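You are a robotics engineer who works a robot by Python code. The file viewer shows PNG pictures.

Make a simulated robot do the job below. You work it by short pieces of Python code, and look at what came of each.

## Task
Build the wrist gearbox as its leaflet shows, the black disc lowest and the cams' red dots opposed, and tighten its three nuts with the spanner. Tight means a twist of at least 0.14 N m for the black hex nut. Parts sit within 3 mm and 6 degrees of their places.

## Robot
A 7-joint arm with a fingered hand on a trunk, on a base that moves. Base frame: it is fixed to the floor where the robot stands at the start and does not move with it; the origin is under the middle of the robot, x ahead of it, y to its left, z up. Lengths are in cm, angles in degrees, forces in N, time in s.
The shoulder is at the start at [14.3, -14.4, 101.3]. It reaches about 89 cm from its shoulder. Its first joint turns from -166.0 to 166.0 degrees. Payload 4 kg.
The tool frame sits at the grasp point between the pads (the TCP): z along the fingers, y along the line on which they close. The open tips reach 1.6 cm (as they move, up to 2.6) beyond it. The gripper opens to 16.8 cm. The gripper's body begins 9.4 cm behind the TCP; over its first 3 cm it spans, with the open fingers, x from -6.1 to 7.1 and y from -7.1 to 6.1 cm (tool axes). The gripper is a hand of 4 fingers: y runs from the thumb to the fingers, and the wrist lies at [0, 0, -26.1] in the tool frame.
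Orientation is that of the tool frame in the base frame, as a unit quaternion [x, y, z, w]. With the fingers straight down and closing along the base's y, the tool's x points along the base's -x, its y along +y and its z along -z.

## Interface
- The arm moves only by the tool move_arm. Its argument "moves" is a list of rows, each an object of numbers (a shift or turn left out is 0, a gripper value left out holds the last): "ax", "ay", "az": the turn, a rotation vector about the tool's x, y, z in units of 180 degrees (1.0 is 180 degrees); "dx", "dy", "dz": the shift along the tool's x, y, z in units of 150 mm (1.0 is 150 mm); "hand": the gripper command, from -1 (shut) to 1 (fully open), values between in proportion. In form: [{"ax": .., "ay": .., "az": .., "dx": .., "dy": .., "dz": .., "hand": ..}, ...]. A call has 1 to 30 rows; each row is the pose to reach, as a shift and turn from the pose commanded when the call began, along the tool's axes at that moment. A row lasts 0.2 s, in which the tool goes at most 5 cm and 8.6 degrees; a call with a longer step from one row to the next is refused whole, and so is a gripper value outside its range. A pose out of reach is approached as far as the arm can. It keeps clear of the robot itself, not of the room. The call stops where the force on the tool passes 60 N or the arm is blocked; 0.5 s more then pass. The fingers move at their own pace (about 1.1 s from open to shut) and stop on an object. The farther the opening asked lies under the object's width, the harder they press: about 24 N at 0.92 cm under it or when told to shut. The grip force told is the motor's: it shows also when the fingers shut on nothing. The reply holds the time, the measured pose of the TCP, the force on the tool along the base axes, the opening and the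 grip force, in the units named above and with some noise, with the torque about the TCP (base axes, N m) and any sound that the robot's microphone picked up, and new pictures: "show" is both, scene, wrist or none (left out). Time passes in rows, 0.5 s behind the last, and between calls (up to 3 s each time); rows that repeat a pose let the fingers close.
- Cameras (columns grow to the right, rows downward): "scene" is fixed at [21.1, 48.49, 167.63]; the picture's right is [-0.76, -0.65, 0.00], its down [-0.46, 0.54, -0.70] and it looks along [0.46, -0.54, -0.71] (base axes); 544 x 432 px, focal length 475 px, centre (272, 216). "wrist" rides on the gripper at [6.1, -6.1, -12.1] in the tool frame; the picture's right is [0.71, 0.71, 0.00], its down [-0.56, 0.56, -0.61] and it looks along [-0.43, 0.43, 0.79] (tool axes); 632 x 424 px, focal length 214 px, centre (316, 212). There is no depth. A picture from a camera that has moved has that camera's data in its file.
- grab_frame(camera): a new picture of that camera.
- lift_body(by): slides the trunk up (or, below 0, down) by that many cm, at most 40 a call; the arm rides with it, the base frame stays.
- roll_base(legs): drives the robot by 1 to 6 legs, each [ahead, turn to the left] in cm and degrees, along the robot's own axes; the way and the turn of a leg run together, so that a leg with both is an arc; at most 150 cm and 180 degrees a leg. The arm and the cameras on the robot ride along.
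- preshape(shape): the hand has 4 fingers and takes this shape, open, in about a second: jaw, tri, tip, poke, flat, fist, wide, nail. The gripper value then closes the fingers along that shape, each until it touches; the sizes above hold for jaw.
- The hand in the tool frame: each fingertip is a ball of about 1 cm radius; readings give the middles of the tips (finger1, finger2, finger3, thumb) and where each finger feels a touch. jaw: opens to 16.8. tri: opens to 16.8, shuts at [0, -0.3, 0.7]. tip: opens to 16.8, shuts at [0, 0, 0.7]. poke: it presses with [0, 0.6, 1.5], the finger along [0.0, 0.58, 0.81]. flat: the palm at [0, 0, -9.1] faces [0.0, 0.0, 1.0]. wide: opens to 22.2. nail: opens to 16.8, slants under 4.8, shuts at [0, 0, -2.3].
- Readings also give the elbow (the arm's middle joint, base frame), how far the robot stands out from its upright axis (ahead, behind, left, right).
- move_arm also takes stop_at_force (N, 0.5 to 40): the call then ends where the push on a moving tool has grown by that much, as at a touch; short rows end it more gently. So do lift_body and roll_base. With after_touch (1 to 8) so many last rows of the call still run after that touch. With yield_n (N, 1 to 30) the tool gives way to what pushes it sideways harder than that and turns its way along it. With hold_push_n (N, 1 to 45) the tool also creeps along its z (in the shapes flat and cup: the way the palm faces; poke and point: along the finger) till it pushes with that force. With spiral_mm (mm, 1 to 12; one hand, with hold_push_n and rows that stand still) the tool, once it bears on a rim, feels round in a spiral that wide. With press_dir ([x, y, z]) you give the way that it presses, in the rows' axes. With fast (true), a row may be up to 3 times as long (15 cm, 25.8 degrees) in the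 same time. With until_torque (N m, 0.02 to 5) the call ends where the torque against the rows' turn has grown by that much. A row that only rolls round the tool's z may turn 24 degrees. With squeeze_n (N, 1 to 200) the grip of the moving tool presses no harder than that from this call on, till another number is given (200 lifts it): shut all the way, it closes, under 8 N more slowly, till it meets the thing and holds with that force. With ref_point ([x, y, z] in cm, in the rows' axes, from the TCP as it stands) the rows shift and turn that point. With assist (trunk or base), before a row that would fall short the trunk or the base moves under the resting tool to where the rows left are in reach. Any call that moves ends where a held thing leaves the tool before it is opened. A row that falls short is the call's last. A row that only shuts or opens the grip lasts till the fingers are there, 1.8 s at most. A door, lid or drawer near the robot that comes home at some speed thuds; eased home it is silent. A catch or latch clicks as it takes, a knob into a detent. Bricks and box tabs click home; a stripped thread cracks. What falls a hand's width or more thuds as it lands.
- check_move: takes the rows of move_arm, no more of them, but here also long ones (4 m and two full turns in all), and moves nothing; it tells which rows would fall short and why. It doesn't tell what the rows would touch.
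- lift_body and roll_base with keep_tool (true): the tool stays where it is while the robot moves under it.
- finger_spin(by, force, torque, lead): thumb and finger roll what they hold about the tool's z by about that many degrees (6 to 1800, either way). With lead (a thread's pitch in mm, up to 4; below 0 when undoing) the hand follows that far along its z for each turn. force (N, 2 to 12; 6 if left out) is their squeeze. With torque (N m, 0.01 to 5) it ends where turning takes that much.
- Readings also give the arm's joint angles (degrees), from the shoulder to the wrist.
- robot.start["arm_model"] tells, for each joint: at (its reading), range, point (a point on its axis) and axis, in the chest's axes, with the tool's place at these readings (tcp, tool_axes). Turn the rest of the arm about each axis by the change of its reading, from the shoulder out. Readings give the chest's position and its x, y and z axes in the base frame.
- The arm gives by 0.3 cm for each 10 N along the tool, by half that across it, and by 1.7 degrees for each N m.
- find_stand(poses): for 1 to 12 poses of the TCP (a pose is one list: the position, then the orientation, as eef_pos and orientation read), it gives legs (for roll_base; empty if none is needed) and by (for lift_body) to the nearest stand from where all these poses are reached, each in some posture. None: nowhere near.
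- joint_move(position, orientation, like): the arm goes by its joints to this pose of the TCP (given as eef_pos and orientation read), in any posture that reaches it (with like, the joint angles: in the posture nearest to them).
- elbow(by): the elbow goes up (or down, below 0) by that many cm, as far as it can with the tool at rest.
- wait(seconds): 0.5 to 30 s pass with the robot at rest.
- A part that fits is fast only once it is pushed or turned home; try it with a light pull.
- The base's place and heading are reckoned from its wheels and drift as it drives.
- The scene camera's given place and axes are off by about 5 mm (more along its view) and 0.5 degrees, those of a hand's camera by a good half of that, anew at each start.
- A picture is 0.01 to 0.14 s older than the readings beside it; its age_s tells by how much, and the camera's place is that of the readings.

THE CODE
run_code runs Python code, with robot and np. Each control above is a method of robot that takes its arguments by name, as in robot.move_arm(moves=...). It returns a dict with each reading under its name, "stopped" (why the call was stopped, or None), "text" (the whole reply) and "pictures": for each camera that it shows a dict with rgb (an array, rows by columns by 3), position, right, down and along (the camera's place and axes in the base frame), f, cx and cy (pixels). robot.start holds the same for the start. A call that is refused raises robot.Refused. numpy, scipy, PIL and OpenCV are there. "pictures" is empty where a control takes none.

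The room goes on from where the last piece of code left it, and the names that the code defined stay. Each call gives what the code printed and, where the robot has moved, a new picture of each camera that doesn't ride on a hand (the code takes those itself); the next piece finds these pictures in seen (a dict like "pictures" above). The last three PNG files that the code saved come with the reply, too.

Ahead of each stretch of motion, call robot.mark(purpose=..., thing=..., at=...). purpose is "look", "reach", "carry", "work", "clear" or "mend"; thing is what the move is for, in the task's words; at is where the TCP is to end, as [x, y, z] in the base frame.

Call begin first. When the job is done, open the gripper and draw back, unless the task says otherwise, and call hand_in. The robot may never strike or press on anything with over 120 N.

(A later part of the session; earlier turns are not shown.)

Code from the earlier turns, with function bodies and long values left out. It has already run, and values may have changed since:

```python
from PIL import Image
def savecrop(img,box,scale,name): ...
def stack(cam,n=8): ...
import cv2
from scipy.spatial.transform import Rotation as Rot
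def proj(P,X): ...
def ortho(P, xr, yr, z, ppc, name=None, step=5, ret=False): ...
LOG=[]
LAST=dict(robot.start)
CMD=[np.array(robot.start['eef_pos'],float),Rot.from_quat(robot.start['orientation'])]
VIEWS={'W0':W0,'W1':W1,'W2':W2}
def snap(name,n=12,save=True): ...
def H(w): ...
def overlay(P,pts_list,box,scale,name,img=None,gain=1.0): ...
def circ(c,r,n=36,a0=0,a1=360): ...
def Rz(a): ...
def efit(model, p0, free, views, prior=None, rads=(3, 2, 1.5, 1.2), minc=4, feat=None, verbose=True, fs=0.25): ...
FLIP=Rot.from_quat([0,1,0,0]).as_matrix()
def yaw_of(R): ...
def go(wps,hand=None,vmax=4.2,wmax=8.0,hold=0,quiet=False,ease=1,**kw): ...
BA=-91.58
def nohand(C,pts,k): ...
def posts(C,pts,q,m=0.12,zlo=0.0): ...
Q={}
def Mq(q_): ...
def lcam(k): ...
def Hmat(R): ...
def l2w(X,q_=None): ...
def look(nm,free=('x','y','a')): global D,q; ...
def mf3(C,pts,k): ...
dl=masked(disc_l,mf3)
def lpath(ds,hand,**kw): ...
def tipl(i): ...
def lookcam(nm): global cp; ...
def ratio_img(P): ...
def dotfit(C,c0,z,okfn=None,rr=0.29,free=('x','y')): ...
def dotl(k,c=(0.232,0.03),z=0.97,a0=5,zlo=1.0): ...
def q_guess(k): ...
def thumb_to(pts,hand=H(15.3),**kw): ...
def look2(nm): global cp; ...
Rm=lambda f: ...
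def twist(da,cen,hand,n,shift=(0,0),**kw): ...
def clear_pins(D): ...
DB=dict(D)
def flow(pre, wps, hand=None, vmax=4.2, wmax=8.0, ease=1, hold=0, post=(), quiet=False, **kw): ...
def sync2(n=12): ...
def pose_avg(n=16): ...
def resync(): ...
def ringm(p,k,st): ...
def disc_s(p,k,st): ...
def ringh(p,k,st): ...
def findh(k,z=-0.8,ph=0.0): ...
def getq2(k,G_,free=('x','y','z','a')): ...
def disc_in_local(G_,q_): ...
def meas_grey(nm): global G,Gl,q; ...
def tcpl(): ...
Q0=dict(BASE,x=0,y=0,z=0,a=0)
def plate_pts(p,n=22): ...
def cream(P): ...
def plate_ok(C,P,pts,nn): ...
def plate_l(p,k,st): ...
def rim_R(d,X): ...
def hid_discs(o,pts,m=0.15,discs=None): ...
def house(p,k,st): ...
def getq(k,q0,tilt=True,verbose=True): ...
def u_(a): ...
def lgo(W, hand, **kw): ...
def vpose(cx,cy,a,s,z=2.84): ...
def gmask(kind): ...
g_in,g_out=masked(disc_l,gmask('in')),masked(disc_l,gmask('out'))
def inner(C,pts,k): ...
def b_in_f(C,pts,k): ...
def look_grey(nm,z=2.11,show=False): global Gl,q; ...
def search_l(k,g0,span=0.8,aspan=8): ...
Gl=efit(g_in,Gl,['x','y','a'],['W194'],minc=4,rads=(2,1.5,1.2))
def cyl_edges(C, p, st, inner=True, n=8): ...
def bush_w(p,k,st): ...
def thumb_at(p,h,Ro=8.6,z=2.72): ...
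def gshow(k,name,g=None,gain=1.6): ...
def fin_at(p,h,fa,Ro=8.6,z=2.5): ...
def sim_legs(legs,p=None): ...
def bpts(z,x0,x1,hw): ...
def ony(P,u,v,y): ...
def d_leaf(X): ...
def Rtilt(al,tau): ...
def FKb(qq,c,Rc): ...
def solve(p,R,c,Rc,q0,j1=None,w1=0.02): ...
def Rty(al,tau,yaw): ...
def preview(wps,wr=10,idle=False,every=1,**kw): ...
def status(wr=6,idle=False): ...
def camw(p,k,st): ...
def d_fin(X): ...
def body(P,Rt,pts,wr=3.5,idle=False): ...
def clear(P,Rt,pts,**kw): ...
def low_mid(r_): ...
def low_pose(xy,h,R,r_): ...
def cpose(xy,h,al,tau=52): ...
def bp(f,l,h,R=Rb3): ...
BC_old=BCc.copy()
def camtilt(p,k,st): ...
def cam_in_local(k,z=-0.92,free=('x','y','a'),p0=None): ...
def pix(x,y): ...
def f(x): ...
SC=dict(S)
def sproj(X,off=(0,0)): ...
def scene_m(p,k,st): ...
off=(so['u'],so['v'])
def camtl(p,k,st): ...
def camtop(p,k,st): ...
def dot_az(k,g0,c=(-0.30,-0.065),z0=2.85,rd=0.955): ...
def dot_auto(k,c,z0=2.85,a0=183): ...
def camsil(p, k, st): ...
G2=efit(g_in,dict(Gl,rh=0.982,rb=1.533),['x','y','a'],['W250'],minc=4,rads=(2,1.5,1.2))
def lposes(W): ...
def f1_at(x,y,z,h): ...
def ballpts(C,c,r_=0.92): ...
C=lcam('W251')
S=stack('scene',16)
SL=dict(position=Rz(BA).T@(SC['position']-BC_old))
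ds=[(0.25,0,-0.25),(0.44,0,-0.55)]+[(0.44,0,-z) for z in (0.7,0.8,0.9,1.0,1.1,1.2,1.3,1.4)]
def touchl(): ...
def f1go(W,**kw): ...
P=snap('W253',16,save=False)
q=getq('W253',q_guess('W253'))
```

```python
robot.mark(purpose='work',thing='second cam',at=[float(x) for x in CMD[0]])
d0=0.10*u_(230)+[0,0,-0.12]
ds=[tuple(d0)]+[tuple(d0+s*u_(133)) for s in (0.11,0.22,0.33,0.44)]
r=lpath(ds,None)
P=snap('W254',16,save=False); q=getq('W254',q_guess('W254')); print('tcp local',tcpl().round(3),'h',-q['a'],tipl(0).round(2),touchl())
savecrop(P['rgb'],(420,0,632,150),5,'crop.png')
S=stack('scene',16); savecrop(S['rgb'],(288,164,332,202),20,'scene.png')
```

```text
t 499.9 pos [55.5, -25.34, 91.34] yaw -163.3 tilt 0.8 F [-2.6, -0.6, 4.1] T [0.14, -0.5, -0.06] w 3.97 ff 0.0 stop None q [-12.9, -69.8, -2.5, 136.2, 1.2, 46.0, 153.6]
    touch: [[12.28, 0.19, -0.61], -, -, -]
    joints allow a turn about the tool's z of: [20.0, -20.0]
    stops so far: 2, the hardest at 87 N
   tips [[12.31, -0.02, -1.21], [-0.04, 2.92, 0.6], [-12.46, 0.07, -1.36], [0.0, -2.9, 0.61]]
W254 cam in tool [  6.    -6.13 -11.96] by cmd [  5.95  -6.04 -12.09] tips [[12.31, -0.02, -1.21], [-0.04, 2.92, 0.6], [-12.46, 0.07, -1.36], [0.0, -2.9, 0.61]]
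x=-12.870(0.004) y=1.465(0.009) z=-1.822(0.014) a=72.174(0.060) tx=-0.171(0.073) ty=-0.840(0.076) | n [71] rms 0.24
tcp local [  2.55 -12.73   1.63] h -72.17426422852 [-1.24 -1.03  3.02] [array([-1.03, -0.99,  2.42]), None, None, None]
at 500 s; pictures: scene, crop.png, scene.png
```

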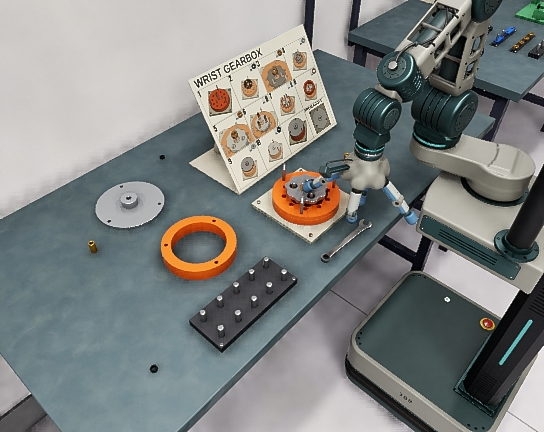

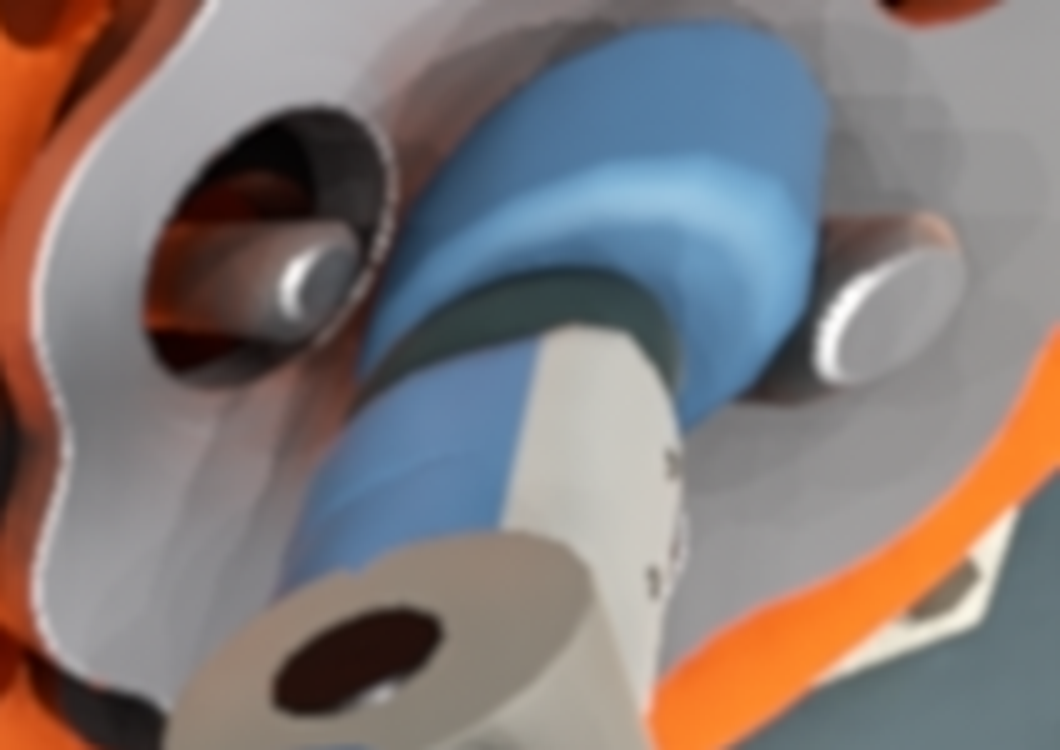

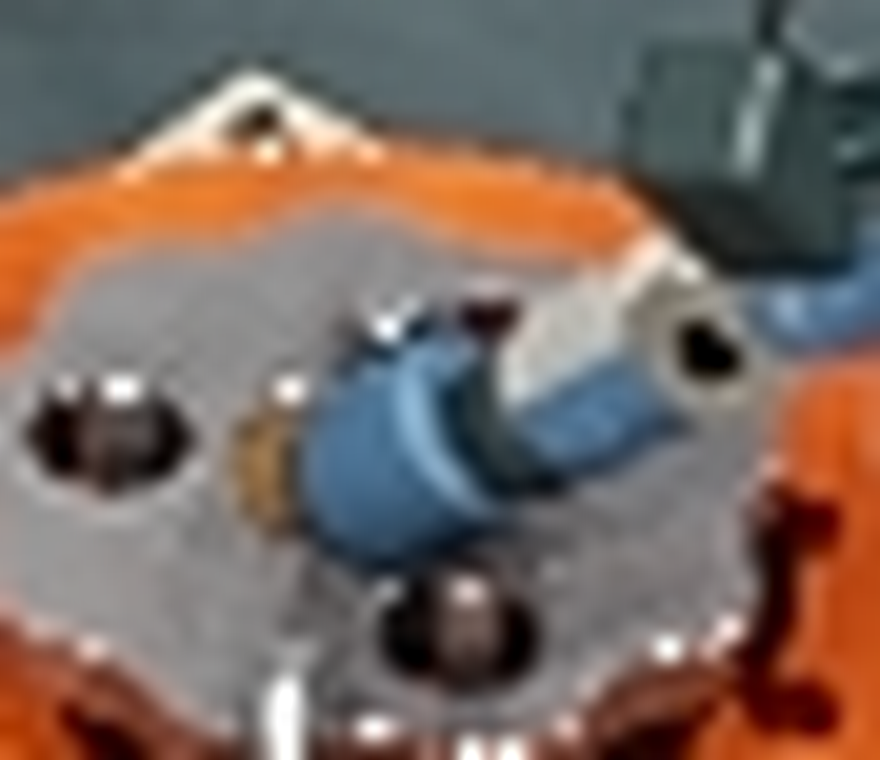

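```python
b=-0.08*u_(133)+0.05*u_(225)
r=lpath([tuple(b+[0,0,0.25]),tuple(b+0.1*u_(225)+[0,0,0.8]),tuple(b+0.1*u_(225)+[0.3,0,2.4]),tuple(b+[0.8,0,4.0])],None)
P=snap('W255',24,save=False); q=getq('W255',q_guess('W255')); print('tcp local',tcpl().round(3),'h',-q['a'],tipl(0).round(2))
savecrop(P['rgb'],(400,0,632,170),5,'crop.png')
def flush_dot(k,a0=183):
    global G2
    G2=efit(g_in,dict(Gl,rh=0.982,rb=1.533),['x','y','a'],[k],minc=4,rads=(2,1.5,1.2))
    C=lcam(k); p_=dotfit(C,np.array([-0.28,-0.05,2.0])+0.955*u_(a0),2.0,rr=0.305,okfn=lambda C,pts:nohand(C,pts,k)); v=np.array([p_['x']-G2['x'],p_['y']-G2['y']])
    print(k,'dot',round(p_['x'],3),round(p_['y'],3),'from bore centre r %.2f az %.1f'%(np.linalg.norm(v),np.degrees(np.arctan2(v[1],v[0]))%360),'from shaft az %.1f'%(np.degrees(np.arctan2(p_['y'],p_['x']))%360))
    a_=ortho(C,(-2.6,2.0),(-2.3,2.3),2.0,150,None,step=1); a_=np.clip(a_*1.2,0,255).astype(np.uint8).copy()
    cv2.circle(a_,(int((2.3-G2['y'])*150),int((2.0-G2['x'])*150)),int(1.533*150),(0,255,0),1); cv2.circle(a_,(int((2.3)*150),int((2.0)*150)),int(0.5*150),(0,255,0),1); cv2.circle(a_,(int((2.3-p_['y'])*150),int((2.0-p_['x'])*150)),int(0.305*150),(0,255,255),1); Image.fromarray(a_).save('ov.png')
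flush_dot('W255')
```

```text
t 501.1 pos [55.4, -26.28, 95.31] yaw -163.3 tilt 0.1 F [-0.3, -0.7, -0.3] T [0.04, -0.03, 0.01] w 3.97 ff 0.1 stop None q [-11.8, -69.6, -8.7, 133.4, -0.1, 55.2, 153.3]
    joints allow a turn about the tool's z of: [20.0, -320.0]
    stops so far: 2, the hardest at 87 N
   tips [[12.42, -0.03, -1.31], [-0.04, 2.92, 0.6], [-12.46, 0.07, -1.36], [0.0, -2.9, 0.61]]
W255 cam in tool [  6.17  -6.2  -12.09] by cmd [  6.23  -5.94 -12.13] tips [[12.42, -0.03, -1.31], [-0.04, 2.92, 0.6], [-12.46, 0.07, -1.36], [0.0, -2.9, 0.61]]
x=-13.168(0.004) y=0.639(0.009) z=-5.458(0.014) a=71.868(0.061) tx=-0.068(0.088) ty=-0.136(0.062) | n [89] rms 0.25
tcp local [  3.49 -12.73   5.43] h -71.86754529176852 [-0.41 -0.94  6.77]
x=-0.273(0.005) y=-0.063(0.004) a=0.401(0.103) | n [49] rms 0.26
W255 dot -1.202 -0.211 from bore centre r 0.94 az 189.0 from shaft az 190.0
at 501 s; pictures: scene, crop.png, ov.png
```

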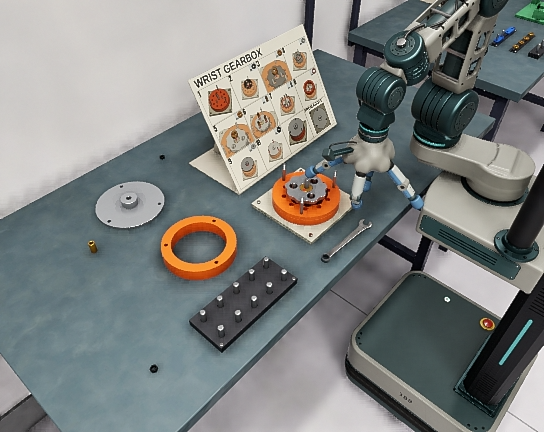

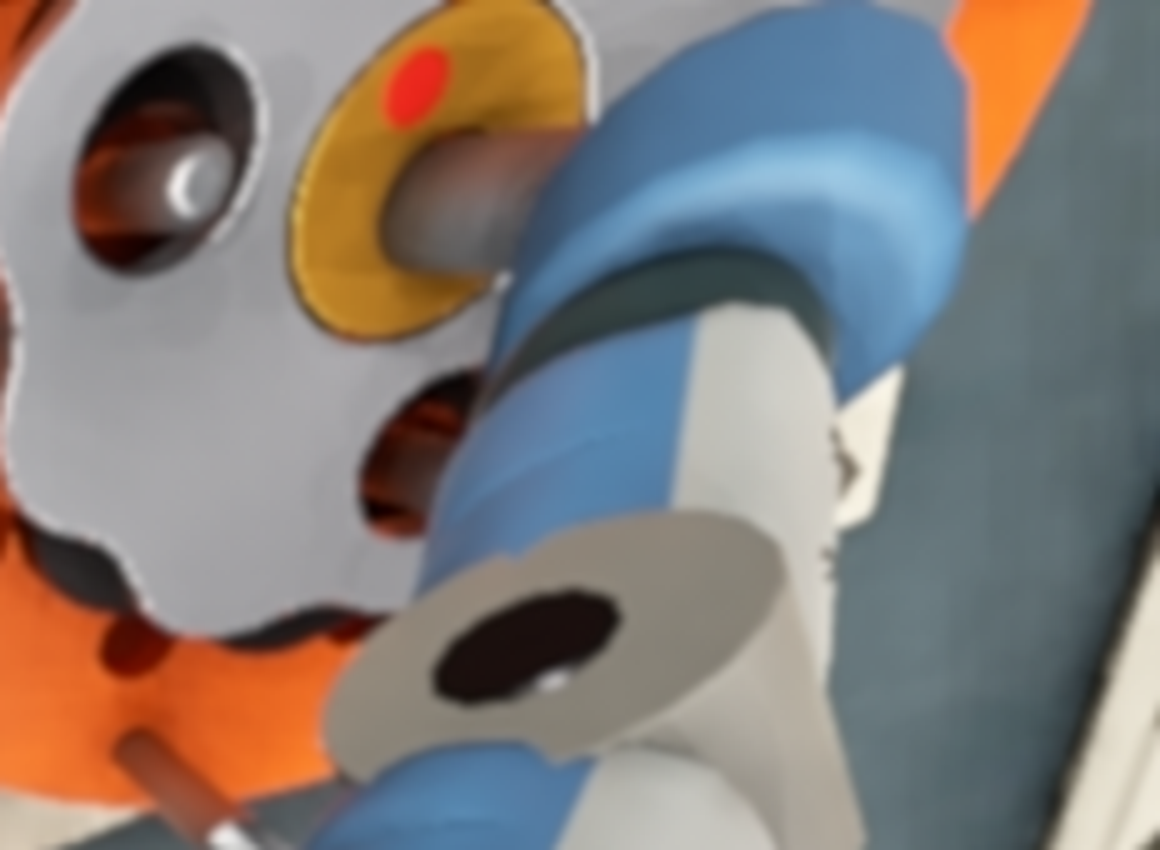

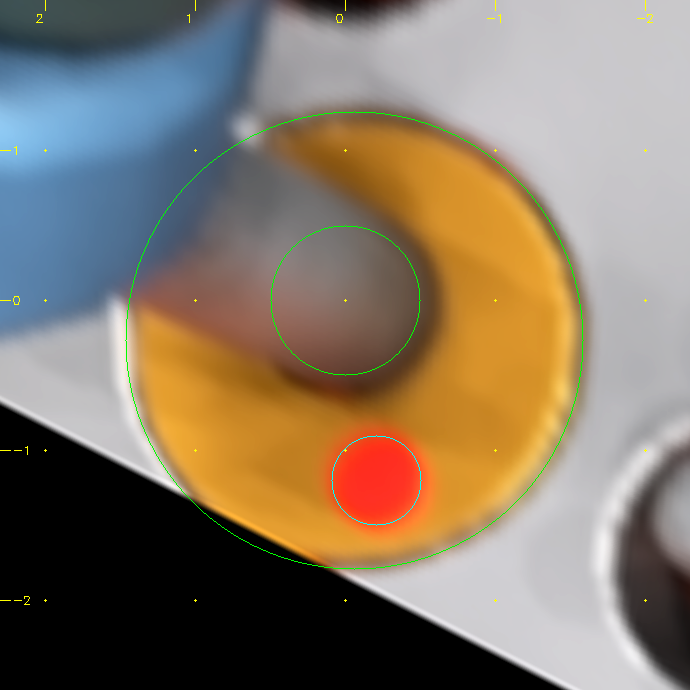

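```python
for i,l in enumerate(LOG):
    t=l.get('touch')
    if t and any(x is not None for x in t) and l['t']<380 and l['finger_force']<1.0:
        F=np.array(l.get('mean force') or l['ft_force']); 
        print(i,l['t'],l['shape'],'z %.1f'%l['eef_pos'][2],'w %.1f'%l['grip_width'],'Fh %.1f Fz %.1f'%(np.hypot(F[0],F[1]),F[2]),'Tz',l['ft_torque'][2],[None if x is None else (np.array(x)-l['fingertips'][j]).round(1).tolist() for j,x in enumerate(t)])
```

```text
one, None, None, [-0.1, -0.5, 0.9]]
12 22.3 poke z 87.7 w 0.0 Fh 0.4 Fz 3.0 Tz -0.01 [None, None, None, [0.1, -0.1, 1.1]]
13 25.6 poke z 87.9 w 0.0 Fh 1.9 Fz 3.5 Tz 0.02 [None, None, None, [0.3, -0.4, 0.7]]
18 35.7 poke z 87.9 w 0.0 Fh 1.0 Fz -0.1 Tz 0.02 [None, None, None, [0.7, -0.5, 0.2]]
23 40.9 jaw z 87.6 w 11.0 Fh 0.3 Fz 5.3 Tz 0.0 [[0.5, 0.0, 1.1], [0.1, 0.4, 1.0], [-0.5, 0.1, 1.0], [0.1, -0.5, 1.1]]
45 74.6 jaw z 87.6 w 10.4 Fh 1.9 Fz 6.6 Tz 0.05 [None, [0.2, 0.4, 1.1], [-0.4, -0.2, 1.1], None]
56 89.9 jaw z 91.7 w 10.3 Fh 2.4 Fz 12.1 Tz -0.03 [[0.5, 0.1, 1.2], [0.1, 0.5, 1.2], [-0.5, -0.1, 1.0], [0.0, -0.1, 0.7]]
57 91.2 jaw z 91.7 w 10.2 Fh 2.3 Fz 12.6 Tz 0.05 [[0.3, 0.1, 0.9], [-0.1, 0.5, 1.0], [0.0, -0.3, 0.7], [-0.0, -0.5, 1.0]]
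59 93.6 jaw z 91.9 w 10.8 Fh 0.9 Fz 0.8 Tz 0.04 [None, None, [0.7, -0.3, 0.3], None]
64 99.7 jaw z 92.1 w 8.4 Fh 0.6 Fz 5.8 Tz -0.05 [[-0.6, -0.1, 0.5], [0.2, -0.5, 0.6], [0.3, -0.2, 0.7], [-0.1, -0.0, 0.6]]
65 101.0 jaw z 92.3 w 8.2 Fh 4.1 Fz 8.4 Tz -0.01 [[-0.5, -0.1, 0.5], [0.1, -0.2, 0.7], [0.2, -0.3, 0.8], [0.0, 0.0, 0.6]]
69 105.8 jaw z 91.6 w 16.7 Fh 0.9 Fz 0.1 Tz 0.04 [None, None, [-0.0, 0.0, 0.7], None]
71 108.2 jaw z 91.6 w 16.7 Fh 0.8 Fz -0.3 Tz 0.05 [None, None, [0.8, -0.2, 0.1], None]
72 109.2 jaw z 91.9 w 16.7 Fh 0.7 Fz 0.1 Tz 0.07 [None, None, [0.5, -0.3, 0.1], None]
73 110.3 jaw z 91.9 w 16.7 Fh 1.4 Fz 0.8 Tz 0.1 [None, None, [0.4, -0.1, 0.2], None]
74 112.4 jaw z 91.7 w 16.7 Fh 2.5 Fz 0.6 Tz -0.03 [None, None, [0.4, 0.1, 0.0], None]
75 113.5 jaw z 91.6 w 16.7 Fh 0.8 Fz 0.2 Tz -0.04 [None, None, [0.6, 0.2, 0.1], None]
81 121.3 jaw z 91.4 w 15.2 Fh 0.6 Fz 4.3 Tz 0.01 [[0.2, -0.0, 0.8], None, None, [-0.2, -0.6, 0.8]]
94 140.0 jaw z 91.7 w 15.3 Fh 0.9 Fz -0.2 Tz -0.01 [[-0.4, 0.0, 0.0], None, None, None]
95 141.1 jaw z 91.7 w 15.3 Fh 0.7 Fz 0.4 Tz 0.01 [[-0.6, -0.2, -0.0], None, None, None]
96 143.7 jaw z 91.6 w 15.3 Fh 2.1 Fz 1.5 Tz 0.03 [[-0.0, -0.1, 0.9], [0.1, 0.0, 0.9], None, None]
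97 145.0 jaw z 91.5 w 15.4 Fh 0.9 Fz 0.1 Tz -0.01 [None, [0.0, -0.8, 0.1], None, None]
103 156.6 nail z 85.5 w 4.0 Fh 1.0 Fz 0.4 Tz 0.0 [[0.0, -0.0, 0.9], None, None, None]
104 158.9 nail z 85.5 w 4.0 Fh 0.1 Fz 2.6 Tz 0.02 [[0.1, -0.0, 1.0], None, [0.1, 0.1, 0.8], None]
105 160.7 nail z 85.5 w 4.0 Fh 0.9 Fz 4.2 Tz 0.02 [[0.0, -0.0, 0.8], None, [0.1, 0.0, 0.6], None]
122 186.5 tip z 92.0 w 8.4 Fh 0.6 Fz 6.1 Tz 0.0 [None, [-0.0, -0.1, 0.3], None, [0.3, 0.4, 0.2]]
126 195.8 tip z 93.5 w 1.8 Fh 0.3 Fz 1.1 Tz 0.0 [None, None, None, [0.0, 0.2, 0.8]]
127 197.5 tip z 93.5 w 1.8 Fh 1.6 Fz 4.5 Tz -0.02 [None, None, None, [0.0, -0.0, 0.8]]
128 198.9 tip z 93.4 w 1.9 Fh 1.6 Fz 2.3 Tz -0.02 [None, None, None, [0.0, -0.1, 1.0]]
131 202.3 tip z 93.3 w 1.9 Fh 1.9 Fz 10.5 Tz 0.0 [None, None, None, [0.0, 0.2, 0.9]]
137 210.1 tip z 93.0 w 2.1 Fh 1.2 Fz 3.3 Tz 0.02 [None, None, None, [0.3, -0.1, 1.0]]
138 211.1 tip z 93.0 w 2.1 Fh 1.6 Fz 3.1 Tz 0.01 [None, None, None, [0.2, -0.0, 0.9]]
139 212.5 tip z 92.8 w 2.2 Fh 2.1 Fz 2.0 Tz 0.05 [None, None, None, [0.2, 0.1, 0.8]]
142 216.3 tip z 92.7 w 2.2 Fh 0.6 Fz 2.9 Tz 0.02 [None, [-0.1, 0.2, 1.1], None, None]
143 217.3 tip z 92.9 w 2.2 Fh 0.7 Fz 3.3 Tz 0.02 [None, [-0.3, 0.1, 1.2], None, None]
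144 218.4 tip z 93.0 w 2.1 Fh 3.3 Fz 4.9 Tz 0.04 [None, [-0.3, 0.1, 1.1], None, None]
145 219.3 tip z 92.7 w 2.1 Fh 0.6 Fz 2.4 Tz 0.04 [None, [-0.2, 0.1, 1.1], None, None]
147 221.6 tip z 92.9 w 2.2 Fh 1.9 Fz 6.1 Tz -0.01 [None, [-0.2, 0.0, 1.0], None, None]
148 222.2 tip z 92.9 w 2.1 Fh 3.2 Fz 8.3 Tz 0.05 [None, [-0.2, 0.2, 1.1], None, None]
149 223.1 tip z 92.8 w 2.2 Fh 2.8 Fz 6.1 Tz 0.06 [None, [-0.1, 0.0, 1.0], None, None]
150 226.1 tip z 92.9 w 2.2 Fh 3.2 Fz 5.5 Tz -0.06 [None, [-0.0, 0.2, 0.9], None, None]
154 233.7 tip z 92.8 w 8.6 Fh 0.9 Fz -0.1 Tz 0.03 [None, None, None, [-0.1, 0.6, 0.3]]
155 234.9 tip z 92.7 w 8.5 Fh 0.8 Fz 3.8 Tz -0.01 [None, None, None, [-0.1, -0.2, 0.9]]
156 236.1 tip z 92.6 w 8.5 Fh 2.1 Fz 5.3 Tz 0.13 [None, None, None, [-0.1, -0.1, 0.8]]
157 237.3 tip z 92.7 w 8.5 Fh 2.0 Fz 5.4 Tz 0.06 [None, None, None, [-0.1, -0.1, 0.8]]
158 238.8 tip z 92.6 w 9.0 Fh 8.7 Fz 3.2 Tz -0.06 [None, None, None, [-0.1, 0.7, -0.0]]
159 240.1 tip z 92.8 w 8.7 Fh 12.4 Fz 3.9 Tz -0.05 [None, None, None, [-0.1, 0.7, -0.1]]
160 241.5 tip z 92.6 w 8.4 Fh 13.1 Fz 6.7 Tz 0.07 [None, None, None, [0.0, 0.5, 0.3]]
161 242.7 tip z 92.8 w 8.3 Fh 11.0 Fz 6.6 Tz 0.19 [None, None, None, [0.0, 0.4, 0.3]]
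164 248.0 tip z 91.5 w 15.3 Fh 0.2 Fz 1.5 Tz -0.02 [None, None, None, [0.1, -0.1, 0.9]]
165 249.6 tip z 91.4 w 15.4 Fh 0.5 Fz 1.3 Tz -0.01 [None, None, None, [-0.0, 0.2, 0.6]]
166 250.9 tip z 91.5 w 15.3 Fh 0.8 Fz 0.9 Tz 0.05 [None, None, None, [0.3, 0.8, -0.0]]
167 252.0 tip z 91.5 w 15.4 Fh 1.1 Fz -0.2 Tz -0.01 [None, None, None, [0.1, 0.4, -0.1]]
168 253.4 tip z 91.6 w 15.3 Fh 1.9 Fz 0.7 Tz 0.1 [None, None, None, [-0.0, 0.5, 0.1]]
171 258.8 tip z 91.8 w 9.2 Fh 0.9 Fz 0.4 Tz -0.06 [None, [-0.3, -0.0, 0.7], None, [-0.3, 0.6, 0.2]]
173 263.4 tip z 91.5 w 15.3 Fh 1.9 Fz -0.4 Tz -0.06 [None, None, None, [0.0, 0.5, -0.1]]
174 264.4 tip z 91.6 w 15.4 Fh 1.1 Fz 0.1 Tz -0.03 [None, None, None, [0.0, 0.6, -0.0]]
175 266.8 tip z 91.5 w 15.3 Fh 1.1 Fz 1.1 Tz 0.06 [None, None, None, [0.3, 0.5, -0.0]]
176 268.6 tip z 91.5 w 15.4 Fh 0.5 Fz 0.5 Tz 0.01 [None, None, None, [-0.1, -0.3, 0.8]]
177 270.2 tip z 91.6 w 15.3 Fh 1.1 Fz -0.5 Tz -0.08 [None, None, None, [-0.1, 0.6, 0.1]]
178 271.9 tip z 91.6 w 15.4 Fh 0.7 Fz 0.7 Tz 0.06 [None, None, None, [0.3, 0.6, 0.0]]
179 274.0 tip z 91.6 w 15.4 Fh 1.5 Fz 0.1 Tz -0.05 [None, None, None, [-0.1, 0.5, -0.2]]
180 277.0 tip z 91.6 w 15.4 Fh 0.6 Fz 1.0 Tz -0.06 [None, None, None, [-0.2, 0.7, 0.1]]
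181 279.7 tip z 91.5 w 15.3 Fh 1.0 Fz -0.5 Tz 0.04 [None, None, None, [0.2, 0.8, 0.1]]
182 281.1 tip z 91.4 w 15.5 Fh 1.3 Fz 0.7 Tz -0.06 [None, None, None, [-0.3, 0.5, 0.1]]
183 281.9 tip z 91.5 w 15.4 Fh 1.3 Fz 0.7 Tz -0.08 [None, None, None, [-0.1, 0.5, 0.1]]
184 282.8 tip z 91.5 w 15.4 Fh 1.5 Fz 0.4 Tz -0.03 [None, None, None, [-0.2, 0.8, 0.0]]
186 287.8 tip z 91.5 w 15.3 Fh 2.1 Fz 1.0 Tz 0.07 [None, None, None, [0.1, 0.5, 0.2]]
187 288.8 tip z 91.3 w 15.3 Fh 0.1 Fz 2.3 Tz 0.0 [None, None, None, [0.0, 0.1, 0.6]]
191 295.4 flat z 88.9 w 0.0 Fh 2.5 Fz 16.9 Tz -0.02 [[0.7, -0.5, 1.0], [0.1, -0.7, -0.1], [-0.7, -0.5, 1.0], None]
192 298.0 flat z 88.8 w 0.0 Fh 1.7 Fz 0.5 Tz 0.1 [[-0.2, 0.5, 0.1], [0.0, -0.5, -0.1], [0.0, 0.6, 0.1], None]
193 299.5 flat z 89.2 w 0.0 Fh 0.4 Fz -3.6 Tz -0.03 [[-0.2, 0.6, 0.2], [0.2, -0.7, -0.1], [0.4, 0.8, 0.1], None]
222 348.6 jaw z 92.5 w 10.6 Fh 0.9 Fz 0.2 Tz -0.01 [None, [-0.4, -0.9, -0.0], [0.8, 0.1, 0.0], None]
223 349.4 jaw z 92.5 w 10.5 Fh 1.3 Fz -0.5 Tz 0.01 [None, [-0.4, -0.5, -0.1], [0.7, 0.3, 0.1], None]
224 350.3 jaw z 92.6 w 10.5 Fh 0.5 Fz -0.1 Tz 0.01 [None, [-0.2, -0.5, -0.1], [0.5, 0.3, 0.1], None]
225 351.2 jaw z 92.4 w 10.5 Fh 1.3 Fz 0.6 Tz 0.0 [None, [-0.2, -0.4, -0.0], [0.6, 0.4, 0.0], None]
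226 352.1 jaw z 92.5 w 10.5 Fh 1.3 Fz 1.9 Tz -0.04 [None, [-0.2, -0.6, -0.1], [0.7, 0.5, -0.1], None]
227 353.3 jaw z 92.6 w 10.8 Fh 1.5 Fz -0.3 Tz -0.16 [None, None, None, [-0.9, -0.7, -2.9]]
230 357.0 jaw z 92.7 w 11.1 Fh 1.1 Fz 0.1 Tz -0.05 [None, None, [0.7, 0.1, -0.1], None]
231 357.7 jaw z 92.6 w 11.1 Fh 2.1 Fz 0.6 Tz 0.04 [None, None, [0.6, -0.1, 0.1], None]
232 358.6 jaw z 92.8 w 11.1 Fh 0.5 Fz 1.5 Tz 0.01 [None, None, [0.4, -0.1, 0.2], None]
236 363.2 jaw z 92.4 w 15.3 Fh 0.5 Fz -0.2 Tz -0.02 [None, None, None, [-0.5, 0.8, 0.0]]
237 365.1 jaw z 92.2 w 15.3 Fh 1.0 Fz -0.1 Tz -0.02 [[-0.9, -0.1, -0.4], None, None, None]
238 365.8 jaw z 92.2 w 15.4 Fh 0.8 Fz -0.7 Tz 0.0 [[-0.7, -0.2, -0.4], None, None, None]
239 366.5 jaw z 92.4 w 15.3 Fh 0.6 Fz -0.3 Tz 0.0 [[-0.7, -0.3, -0.3], None, None, None]
241 368.4 jaw z 92.7 w 15.3 Fh 0.5 Fz 0.5 Tz 0.03 [None, None, None, [0.3, 0.4, 0.0]]
242 369.5 jaw z 92.4 w 15.3 Fh 0.7 Fz 1.7 Tz 0.02 [None, None, None, [0.3, 0.6, 0.0]]
243 370.1 jaw z 92.4 w 15.2 Fh 0.6 Fz 1.0 Tz 0.01 [None, None, None, [0.2, 0.1, 0.4]]
at 501 s; pictures: none, as the robot has not moved
```

```python
import linecache
ks=[k for k in linecache.cache if k.startswith('code')]
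print(len(ks))
for i in range(120,153): print(i,LOG[i]['t'],LOG[i]['eef_pos'],LOG[i]['grip_width'],LOG[i]['ft_force'],round(yaw_of(Rot.from_quat(LOG[i]['orientation'])),1))
ts={k:v['rd']['t'] for k,v in VIEWS.items() if 'rd' in v and 186<=v['rd']['t']<=232}
for k,t in ts.items():
    if k in Q:
        try:
            print(t,end=' '); dotl(k)
        except Exception as e: print(k,'err')
```

```text
325
120 184.5 [70.11, -23.16, 91.84] 8.54 [-1.2, -0.3, 7.2] -123.7
121 185.4 [70.04, -23.1, 91.88] 8.7 [1.2, -1.3, 7.0] -123.7
122 186.5 [69.77, -23.07, 91.96] 8.45 [0.6, 0.0, 6.1] -123.8
123 187.5 [69.68, -23.12, 93.13] 7.19 [-1.0, -0.1, -0.1] -123.8
124 192.8 [70.11, -22.98, 94.5] 1.93 [-0.9, -0.8, 0.8] -91.5
125 194.0 [70.04, -23.14, 94.07] 1.84 [0.3, -0.3, 0.3] -91.5
126 195.8 [69.9, -23.13, 93.49] 1.84 [-0.3, -0.8, 3.0] -91.8
127 197.5 [70.18, -23.12, 93.46] 1.83 [-1.6, -0.2, 4.5] -91.8
128 198.9 [70.22, -23.33, 93.38] 1.87 [-1.3, 1.0, 2.3] -91.6
129 199.8 [70.07, -23.19, 93.91] 1.86 [0.7, -0.3, -0.1] -91.6
130 200.5 [70.03, -23.04, 93.59] 1.84 [0.0, 0.5, 0.3] -91.6
131 202.3 [69.97, -23.27, 93.28] 1.89 [-0.7, -0.3, 11.8] -91.6
132 203.8 [70.12, -23.19, 92.81] 3.45 [-0.9, -0.2, -0.3] -91.6
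133 204.9 [69.81, -23.28, 92.91] 2.63 [-2.0, 0.4, 0.0] -91.6
134 206.6 [70.05, -23.28, 92.7] 2.63 [-1.9, -0.3, 2.0] -85.4
135 207.7 [70.11, -22.99, 92.88] 3.58 [-0.1, 0.2, -0.2] -85.5
136 209.2 [70.73, -24.16, 93.23] 2.02 [-0.7, 0.2, 0.2] -91.5
137 210.1 [70.9, -24.18, 92.95] 2.13 [-0.9, -0.8, 3.3] -91.5
138 211.1 [70.92, -24.17, 92.95] 2.13 [-2.5, -0.6, 3.2] -91.5
139 212.5 [70.79, -23.96, 92.79] 2.21 [-0.1, -2.1, 2.0] -91.5
140 213.7 [69.93, -23.91, 93.6] 4.44 [-0.3, 0.2, -0.3] -91.5
141 215.3 [69.03, -24.2, 92.97] 2.42 [0.0, 0.1, -0.3] -91.6
142 216.3 [69.14, -24.16, 92.74] 2.17 [0.0, 0.2, 5.1] -91.5
143 217.3 [68.86, -24.22, 92.89] 2.25 [0.4, 0.6, 3.3] -91.5
144 218.4 [68.56, -24.42, 92.98] 2.09 [2.9, 1.6, 4.9] -91.5
145 219.3 [68.33, -24.38, 92.74] 2.12 [0.5, 0.4, 2.4] -91.7
146 220.3 [69.22, -24.08, 93.21] 2.09 [-0.2, -0.4, 0.2] -91.7
147 221.6 [68.64, -24.22, 92.89] 2.21 [1.8, -0.6, 6.1] -91.5
148 222.2 [68.47, -24.2, 92.93] 2.07 [2.4, 2.1, 8.3] -91.5
149 223.1 [68.28, -24.39, 92.78] 2.18 [1.7, 2.2, 6.1] -91.4
150 226.1 [67.11, -24.26, 92.88] 2.23 [2.9, -1.4, 5.5] -91.6
151 227.3 [68.94, -24.24, 94.12] 4.44 [0.1, 0.6, 0.1] -91.7
152 229.5 [68.8, -24.09, 97.39] 8.49 [-0.1, -0.3, 1.2] 38.6
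186.5 W94 err
187.5 W95 err
192.8 W96 err
195.8 W97 dot 1.226 -0.237 rd 1.029 a -15.0 11
197.5 W98 dot 1.416 -0.048 rd 1.187 a -3.8 8
198.9 W99 dot 1.558 0.047 rd 1.326 a 0.7 8
199.8 W100 dot 1.618 0.085 rd 1.387 a 2.3 5
202.3 W101 dot 1.33 -0.148 rd 1.112 a -9.2 8
204.9 W102 dot 1.145 0.259 rd 0.942 a 14.1 7
206.6 W103 dot 1.134 0.008 rd 0.902 a -1.4 19
207.7 W104 dot 1.209 0.142 rd 0.984 a 6.5 21
209.2 W105 err
211.1 W106 err
212.5 W107 err
213.7 W108 dot 1.204 0.168 rd 0.982 a 8.1 21
216.3 W109 dot 1.205 0.166 rd 0.983 a 7.9 20
217.3 W110 dot 1.204 0.16 rd 0.980 a 7.6 19
218.4 W111 dot 1.217 0.192 rd 0.998 a 9.4 20
219.3 W112 dot 1.196 0.121 rd 0.969 a 5.4 16
220.3 W113 dot 1.198 0.15 rd 0.973 a 7.1 19
221.6 W114 dot 1.198 0.185 rd 0.979 a 9.1 22
222.2 W115 dot 1.236 0.144 rd 1.010 a 6.5 24
223.1 W116 dot 1.185 0.099 rd 0.955 a 4.1 16
227.3 W117 dot 1.237 0.133 rd 1.011 a 5.9 22
at 501 s; pictures: none, as the robot has not moved
```

```python
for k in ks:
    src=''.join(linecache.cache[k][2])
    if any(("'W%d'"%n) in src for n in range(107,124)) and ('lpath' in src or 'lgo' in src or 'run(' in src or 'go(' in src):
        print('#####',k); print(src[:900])
for k in list(VIEWS):
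    try: n=int(k[1:])
    except: continue
    if 117<=n<=160 and k in Q:
        try: print(VIEWS[k]['rd']['t'],end=' '); dotl(k,a0=2)
        except Exception as e: print(k,'err')
```

```text
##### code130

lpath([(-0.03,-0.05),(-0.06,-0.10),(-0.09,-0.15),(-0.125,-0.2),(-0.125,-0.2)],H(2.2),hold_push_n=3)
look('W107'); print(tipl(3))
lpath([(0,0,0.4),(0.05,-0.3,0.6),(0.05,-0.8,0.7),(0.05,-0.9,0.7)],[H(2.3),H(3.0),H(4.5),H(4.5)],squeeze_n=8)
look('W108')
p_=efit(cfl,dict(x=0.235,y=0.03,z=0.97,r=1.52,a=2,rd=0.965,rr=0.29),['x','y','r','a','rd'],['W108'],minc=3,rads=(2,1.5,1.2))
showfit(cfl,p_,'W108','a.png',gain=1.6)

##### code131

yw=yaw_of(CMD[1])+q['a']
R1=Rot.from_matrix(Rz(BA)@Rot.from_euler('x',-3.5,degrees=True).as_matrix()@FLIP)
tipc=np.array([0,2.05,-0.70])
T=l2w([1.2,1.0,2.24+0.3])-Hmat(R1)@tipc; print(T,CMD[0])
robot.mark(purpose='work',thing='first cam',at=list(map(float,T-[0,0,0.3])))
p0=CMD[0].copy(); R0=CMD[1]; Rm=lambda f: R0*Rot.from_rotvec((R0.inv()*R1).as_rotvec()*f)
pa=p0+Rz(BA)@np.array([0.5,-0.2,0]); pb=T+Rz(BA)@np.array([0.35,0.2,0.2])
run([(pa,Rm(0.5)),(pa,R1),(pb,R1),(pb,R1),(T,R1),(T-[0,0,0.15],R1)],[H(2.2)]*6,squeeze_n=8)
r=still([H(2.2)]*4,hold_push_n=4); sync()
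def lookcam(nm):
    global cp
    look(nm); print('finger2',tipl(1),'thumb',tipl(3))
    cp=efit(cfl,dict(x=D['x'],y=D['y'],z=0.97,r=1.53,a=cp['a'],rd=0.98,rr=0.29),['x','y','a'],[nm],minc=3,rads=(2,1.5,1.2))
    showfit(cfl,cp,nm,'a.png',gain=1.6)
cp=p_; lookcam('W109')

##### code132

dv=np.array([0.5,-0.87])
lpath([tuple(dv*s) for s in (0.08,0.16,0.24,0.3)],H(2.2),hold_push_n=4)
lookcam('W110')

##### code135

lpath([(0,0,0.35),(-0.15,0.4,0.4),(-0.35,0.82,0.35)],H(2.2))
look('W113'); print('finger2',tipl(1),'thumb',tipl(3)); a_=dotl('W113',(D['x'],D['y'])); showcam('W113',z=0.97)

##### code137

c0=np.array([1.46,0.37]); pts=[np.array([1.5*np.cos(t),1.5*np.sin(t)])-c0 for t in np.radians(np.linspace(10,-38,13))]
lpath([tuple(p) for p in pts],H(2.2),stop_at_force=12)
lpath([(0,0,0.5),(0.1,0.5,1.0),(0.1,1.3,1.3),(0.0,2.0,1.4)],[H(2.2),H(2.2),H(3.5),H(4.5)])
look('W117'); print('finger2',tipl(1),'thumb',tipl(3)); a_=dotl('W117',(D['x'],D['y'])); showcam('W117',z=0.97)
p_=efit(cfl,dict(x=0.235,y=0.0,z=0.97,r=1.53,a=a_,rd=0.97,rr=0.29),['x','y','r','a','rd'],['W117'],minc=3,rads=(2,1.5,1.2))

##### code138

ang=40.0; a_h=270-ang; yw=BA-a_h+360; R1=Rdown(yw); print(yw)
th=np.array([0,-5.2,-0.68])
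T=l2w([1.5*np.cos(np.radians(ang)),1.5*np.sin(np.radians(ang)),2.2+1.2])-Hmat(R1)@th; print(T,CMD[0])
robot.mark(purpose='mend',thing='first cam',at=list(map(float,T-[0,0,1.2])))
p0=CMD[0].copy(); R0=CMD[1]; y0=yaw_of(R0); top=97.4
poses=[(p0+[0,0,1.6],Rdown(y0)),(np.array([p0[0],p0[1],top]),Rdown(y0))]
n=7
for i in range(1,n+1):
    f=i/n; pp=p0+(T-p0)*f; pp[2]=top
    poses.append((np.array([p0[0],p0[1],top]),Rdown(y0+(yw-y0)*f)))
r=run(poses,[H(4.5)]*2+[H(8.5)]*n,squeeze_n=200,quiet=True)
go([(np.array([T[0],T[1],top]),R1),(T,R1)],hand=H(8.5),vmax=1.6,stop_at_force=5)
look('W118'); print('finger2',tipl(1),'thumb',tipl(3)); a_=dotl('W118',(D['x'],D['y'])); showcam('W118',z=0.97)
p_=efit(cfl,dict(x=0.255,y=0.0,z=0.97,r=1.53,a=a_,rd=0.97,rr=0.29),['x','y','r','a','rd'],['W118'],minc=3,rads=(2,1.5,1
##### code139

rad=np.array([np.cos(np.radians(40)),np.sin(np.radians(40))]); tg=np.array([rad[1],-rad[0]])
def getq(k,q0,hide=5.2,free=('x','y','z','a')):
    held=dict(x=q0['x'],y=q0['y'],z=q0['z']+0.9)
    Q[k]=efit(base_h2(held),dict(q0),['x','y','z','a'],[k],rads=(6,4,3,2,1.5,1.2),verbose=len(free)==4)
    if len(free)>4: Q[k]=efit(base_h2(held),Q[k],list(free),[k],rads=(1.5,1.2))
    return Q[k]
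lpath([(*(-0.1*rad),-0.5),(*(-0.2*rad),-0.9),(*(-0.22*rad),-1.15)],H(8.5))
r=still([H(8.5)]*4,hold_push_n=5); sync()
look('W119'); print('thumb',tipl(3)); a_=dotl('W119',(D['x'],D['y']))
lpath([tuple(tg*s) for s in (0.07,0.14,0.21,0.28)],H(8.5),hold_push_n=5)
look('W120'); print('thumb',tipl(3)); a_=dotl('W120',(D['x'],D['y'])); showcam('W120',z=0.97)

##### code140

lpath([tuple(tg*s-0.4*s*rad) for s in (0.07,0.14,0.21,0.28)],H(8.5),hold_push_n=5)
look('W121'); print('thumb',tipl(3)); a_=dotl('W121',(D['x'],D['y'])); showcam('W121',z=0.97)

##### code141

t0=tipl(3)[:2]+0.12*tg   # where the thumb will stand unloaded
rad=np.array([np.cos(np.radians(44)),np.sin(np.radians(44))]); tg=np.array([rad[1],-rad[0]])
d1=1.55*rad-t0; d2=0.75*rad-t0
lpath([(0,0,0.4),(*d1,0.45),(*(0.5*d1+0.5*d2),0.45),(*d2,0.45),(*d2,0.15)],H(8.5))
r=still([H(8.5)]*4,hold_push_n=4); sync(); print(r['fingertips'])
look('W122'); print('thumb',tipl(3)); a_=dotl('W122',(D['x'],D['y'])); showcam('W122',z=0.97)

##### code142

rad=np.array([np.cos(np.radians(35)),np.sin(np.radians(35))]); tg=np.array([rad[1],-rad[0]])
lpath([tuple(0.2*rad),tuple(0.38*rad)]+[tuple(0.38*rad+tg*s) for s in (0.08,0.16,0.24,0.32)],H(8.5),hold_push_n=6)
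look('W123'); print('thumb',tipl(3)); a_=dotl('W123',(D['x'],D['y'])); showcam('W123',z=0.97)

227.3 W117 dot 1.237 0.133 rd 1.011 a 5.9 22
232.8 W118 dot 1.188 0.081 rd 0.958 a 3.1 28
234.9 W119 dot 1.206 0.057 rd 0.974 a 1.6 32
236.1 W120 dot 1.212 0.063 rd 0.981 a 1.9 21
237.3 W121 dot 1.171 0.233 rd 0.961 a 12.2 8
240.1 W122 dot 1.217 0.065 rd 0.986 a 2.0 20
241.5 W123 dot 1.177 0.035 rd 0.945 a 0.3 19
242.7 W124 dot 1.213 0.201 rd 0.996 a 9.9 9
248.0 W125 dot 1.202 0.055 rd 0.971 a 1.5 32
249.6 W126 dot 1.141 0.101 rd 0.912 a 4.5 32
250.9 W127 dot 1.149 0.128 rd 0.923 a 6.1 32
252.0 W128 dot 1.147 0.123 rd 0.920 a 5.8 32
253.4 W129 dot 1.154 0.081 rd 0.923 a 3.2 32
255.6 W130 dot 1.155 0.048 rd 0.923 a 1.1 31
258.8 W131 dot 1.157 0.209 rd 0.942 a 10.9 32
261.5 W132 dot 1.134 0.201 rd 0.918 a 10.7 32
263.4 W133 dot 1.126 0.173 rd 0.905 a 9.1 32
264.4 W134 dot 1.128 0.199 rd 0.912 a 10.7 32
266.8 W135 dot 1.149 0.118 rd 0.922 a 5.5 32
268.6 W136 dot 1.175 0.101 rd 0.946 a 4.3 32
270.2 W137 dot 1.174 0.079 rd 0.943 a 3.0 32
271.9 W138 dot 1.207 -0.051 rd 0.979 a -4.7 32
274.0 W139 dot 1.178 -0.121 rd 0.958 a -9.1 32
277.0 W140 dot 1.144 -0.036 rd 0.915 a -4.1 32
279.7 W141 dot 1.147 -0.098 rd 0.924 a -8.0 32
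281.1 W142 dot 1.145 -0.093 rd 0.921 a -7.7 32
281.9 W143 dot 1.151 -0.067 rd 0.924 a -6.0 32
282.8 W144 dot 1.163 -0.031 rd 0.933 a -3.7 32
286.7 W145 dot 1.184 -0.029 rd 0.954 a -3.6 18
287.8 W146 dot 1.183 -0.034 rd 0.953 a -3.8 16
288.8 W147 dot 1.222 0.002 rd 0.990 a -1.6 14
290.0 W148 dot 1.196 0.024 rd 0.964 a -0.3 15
at 501 s; pictures: none, as the robot has not moved
```

```python
print({k:round(float(v),3) for k,v in DB.items() if k!='_data' and np.isscalar(v)})
for n in [108,113,117,118,119,120,122]+list(range(125,149)):
    k='W%d'%n
    if k not in Q: continue
    try:
        p_=efit(dl,{kk:v for kk,v in DB.items() if kk!='_data'},['x','y','a'],[k],minc=2,rads=(5,3,2,1.5),verbose=False)
        d_=dotfit(lcam(k),np.array([1.19,0.05,0]),0.97,okfn=lambda C,pts:~posts(C,pts,Q0,m=0.16,zlo=1.0),rr=0.305)
        Cq=Q[k]; rd=VIEWS[k]['rd']; tp=[Mq(Cq).T@(FLIP@np.array(t)-[Cq['x'],Cq['y'],Cq['z']]) for t in rd['fingertips']]
        print(k,rd['t'],'disc %.3f %.3f %.1f'%(p_['x'],p_['y'],p_['a']),'dot %.3f %.3f (%d) az %.1f'%(d_['x'],d_['y'],d_['_data'][0][3].sum(),np.degrees(np.arctan2(d_['y']-p_['y'],d_['x']-p_['x']))),'thumb az %.0f R %.2f'%(np.degrees(np.arctan2(tp[3][1],tp[3][0])),np.hypot(*tp[3][:2])),'Fh %.1f'%np.hypot(*rd['ft_force'][:2]))
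    except Exception as e: print(k,'err',e)
```

```text
{'e': 0.247, 'rp': 0.5, 'rc': 3.231, 'rh': 0.997, 'rb': 1.574, 'th': 0.8, 'sc': 0.957, 'ph': 0.0, 'tx': 0.0, 'ty': 0.0, 'x': 0.213, 'y': 0.061, 'z': 0.968, 'a': -0.983, 'ch': -0.006}
W108 213.7 disc 0.230 0.035 0.1 dot 1.204 0.168 (21) az 7.7 thumb az -72 R 3.41 Fh 0.4
W113 220.3 disc 0.235 0.028 0.1 dot 1.198 0.150 (19) az 7.2 thumb az -70 R 2.99 Fh 0.4
W117 227.3 disc 0.298 0.001 -0.5 dot 1.237 0.133 (22) az 8.0 thumb az -73 R 4.36 Fh 0.6
W118 232.8 disc 0.297 -0.017 -0.8 dot 1.188 0.081 (28) az 6.3 thumb az 41 R 1.63 Fh 0.6
W119 234.9 disc 0.311 -0.029 -0.9 dot 1.206 0.057 (32) az 5.5 thumb az 41 R 1.53 Fh 1.3
W120 236.1 disc 0.306 -0.023 -0.9 dot 1.212 0.063 (21) az 5.4 thumb az 38 R 1.59 Fh 2.1
W122 240.1 disc 0.330 -0.010 -0.6 dot 1.217 0.065 (20) az 4.9 thumb az 36 R 1.43 Fh 14.9
W125 248.0 disc 0.299 -0.012 -0.6 dot 1.202 0.055 (32) az 4.2 thumb az -4 R 6.57 Fh 0.2
W126 249.6 disc 0.170 0.002 0.7 dot 1.141 0.101 (32) az 5.8 thumb az 7 R 5.94 Fh 0.5
W127 250.9 disc 0.179 -0.010 0.6 dot 1.149 0.128 (32) az 8.1 thumb az -4 R 5.76 Fh 0.8
W128 252.0 disc 0.169 0.010 -0.6 dot 1.147 0.123 (32) az 6.6 thumb az -8 R 5.62 Fh 1.1
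W129 253.4 disc 0.175 -0.022 -8.1 dot 1.154 0.081 (32) az 6.0 thumb az -14 R 5.68 Fh 1.9
W130 255.6 disc 0.189 -0.044 -8.2 dot 1.155 0.048 (31) az 5.4 thumb az -8 R 6.42 Fh 0.2
W131 258.8 disc 0.208 0.088 -4.2 dot 1.157 0.209 (32) az 7.2 thumb az -1 R 5.61 Fh 0.9
W132 261.5 disc 0.197 0.083 -4.1 dot 1.134 0.201 (32) az 7.1 thumb az 40 R 6.22 Fh 0.5
W133 263.4 disc 0.176 -0.005 -1.4 dot 1.126 0.173 (32) az 10.6 thumb az 50 R 5.77 Fh 1.9
W134 264.4 disc 0.171 -0.009 -0.3 dot 1.128 0.199 (32) az 12.2 thumb az 51 R 5.75 Fh 1.1
W135 266.8 disc 0.212 -0.048 -5.0 dot 1.149 0.118 (32) az 10.1 thumb az 30 R 5.55 Fh 1.1
W136 268.6 disc 0.238 -0.046 -5.0 dot 1.175 0.101 (32) az 8.9 thumb az 72 R 6.04 Fh 0.5
W137 270.2 disc 0.235 -0.070 -1.9 dot 1.174 0.079 (32) az 9.1 thumb az 85 R 5.54 Fh 1.1
W138 271.9 disc 0.277 -0.089 -6.8 dot 1.207 -0.051 (32) az 2.3 thumb az 65 R 5.51 Fh 0.7
W139 274.0 disc 0.237 -0.105 -4.5 dot 1.178 -0.121 (32) az -1.0 thumb az 83 R 5.49 Fh 1.5
W140 277.0 disc 0.173 -0.030 2.5 dot 1.144 -0.036 (32) az -0.3 thumb az 45 R 5.70 Fh 0.6
W141 279.7 disc 0.174 -0.053 -1.2 dot 1.147 -0.098 (32) az -2.7 thumb az -5 R 5.76 Fh 1.0
W142 281.1 disc 0.190 -0.013 -2.1 dot 1.145 -0.093 (32) az -4.8 thumb az 2 R 5.78 Fh 1.3
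W143 281.9 disc 0.185 -0.017 -0.5 dot 1.151 -0.067 (32) az -3.0 thumb az 3 R 5.73 Fh 1.3
W144 282.8 disc 0.185 0.002 1.6 dot 1.163 -0.031 (32) az -1.9 thumb az 6 R 5.85 Fh 1.5
W145 286.7 disc 0.170 0.008 1.6 dot 1.184 -0.029 (18) az -2.1 thumb az -80 R 6.26 Fh 0.2
W146 287.8 disc 0.173 0.013 1.5 dot 1.183 -0.034 (16) az -2.7 thumb az -82 R 5.71 Fh 2.1
W147 288.8 disc 0.213 0.061 -1.0 dot 1.222 0.002 (14) az -3.4 thumb az -84 R 5.60 Fh 0.1
W148 290.0 disc 0.226 0.067 -0.9 dot 1.196 0.024 (15) az -2.5 thumb az -84 R 6.06 Fh 0.6
at 501 s; pictures: none, as the robot has not moved
```

```python
def Lpose(pt_local,pt_hand,h,rx=0,ry=0):
    # TCP pose that puts the hand-frame point pt_hand at pt_local; hand azimuth h, tilts about the hand's x and y
    A=Hmat(CMD[1])@Mq(q); Ml=Rz(h)@Rot.from_rotvec(np.radians([rx,ry,0])).as_matrix()
    tcp=np.asarray(pt_local,float)-Ml@np.asarray(pt_hand,float)
    return (CMD[0]+A@(tcp-tcpl()),Rot.from_matrix(A@Ml@FLIP))
TH=np.array([0,-2.22,-0.68])
th_at=lambda az,r_,z,h=-55,rx=5: Lpose(r_*u_(az)+[0,0,z],TH,h,rx)
wps=[Lpose((3.0,-11,7.6),(0,0,0),-70),Lpose((0.8,-2,7.6),(0,0,0),-58,3),th_at(215,1.75,6.6),th_at(215,1.7,3.75)]
robot.mark(purpose='mend',thing='second cam',at=[float(x) for x in wps[-1][0]])
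r=go(wps,hand=H(2.6),vmax=2.8,ease=1,squeeze_n=200)
P=snap('W256',16,save=False); q=getq('W256',q_guess('W256')); print('tcp local',tcpl().round(3),'h',-q['a'],tipl(3).round(2),tipl(1).round(2))
savecrop(P['rgb'],(236,110,396,270),6,'crop.png'); flush_dot('W256',189)
```

```text
t 503.0 pos [68.49, -23.57, 94.41] yaw -146.6 tilt 5.0 F [-0.6, -1.2, 0.1] T [0.02, -0.05, -0.02] w 2.74 ff 0.1 stop None q [-9.2, -56.1, 10.9, 113.0, 8.4, 58.4, 113.2]
    joints allow a turn about the tool's z of: [60.0, -280.0]
    stops so far: 2, the hardest at 87 N
W256 cam in tool [  6.21  -6.22 -11.99] by cmd [  6.18  -5.89 -11.81] tips [[12.42, -0.03, -1.31], [-0.02, 2.2, 0.58], [-12.46, 0.07, -1.36], [-0.02, -2.28, 0.61]]
x=-0.051(0.004) y=-0.920(0.003) z=-4.533(0.008) a=55.104(0.036) tx=-5.123(0.049) ty=-0.186(0.059) | n [158] rms 0.26
tcp local [0.46 0.24 4.6 ] h -55.10381670907166 [-1.35 -1.04  3.79] [2.31 1.51 4.22]
x=-0.301(0.007) y=-0.037(0.006) a=0.558(0.120) | n [53] rms 0.30
W256 dot -1.215 -0.155 from bore centre r 0.92 az 187.4 from shaft az 187.3
at 503 s; pictures: scene, crop.png, ov.png
```

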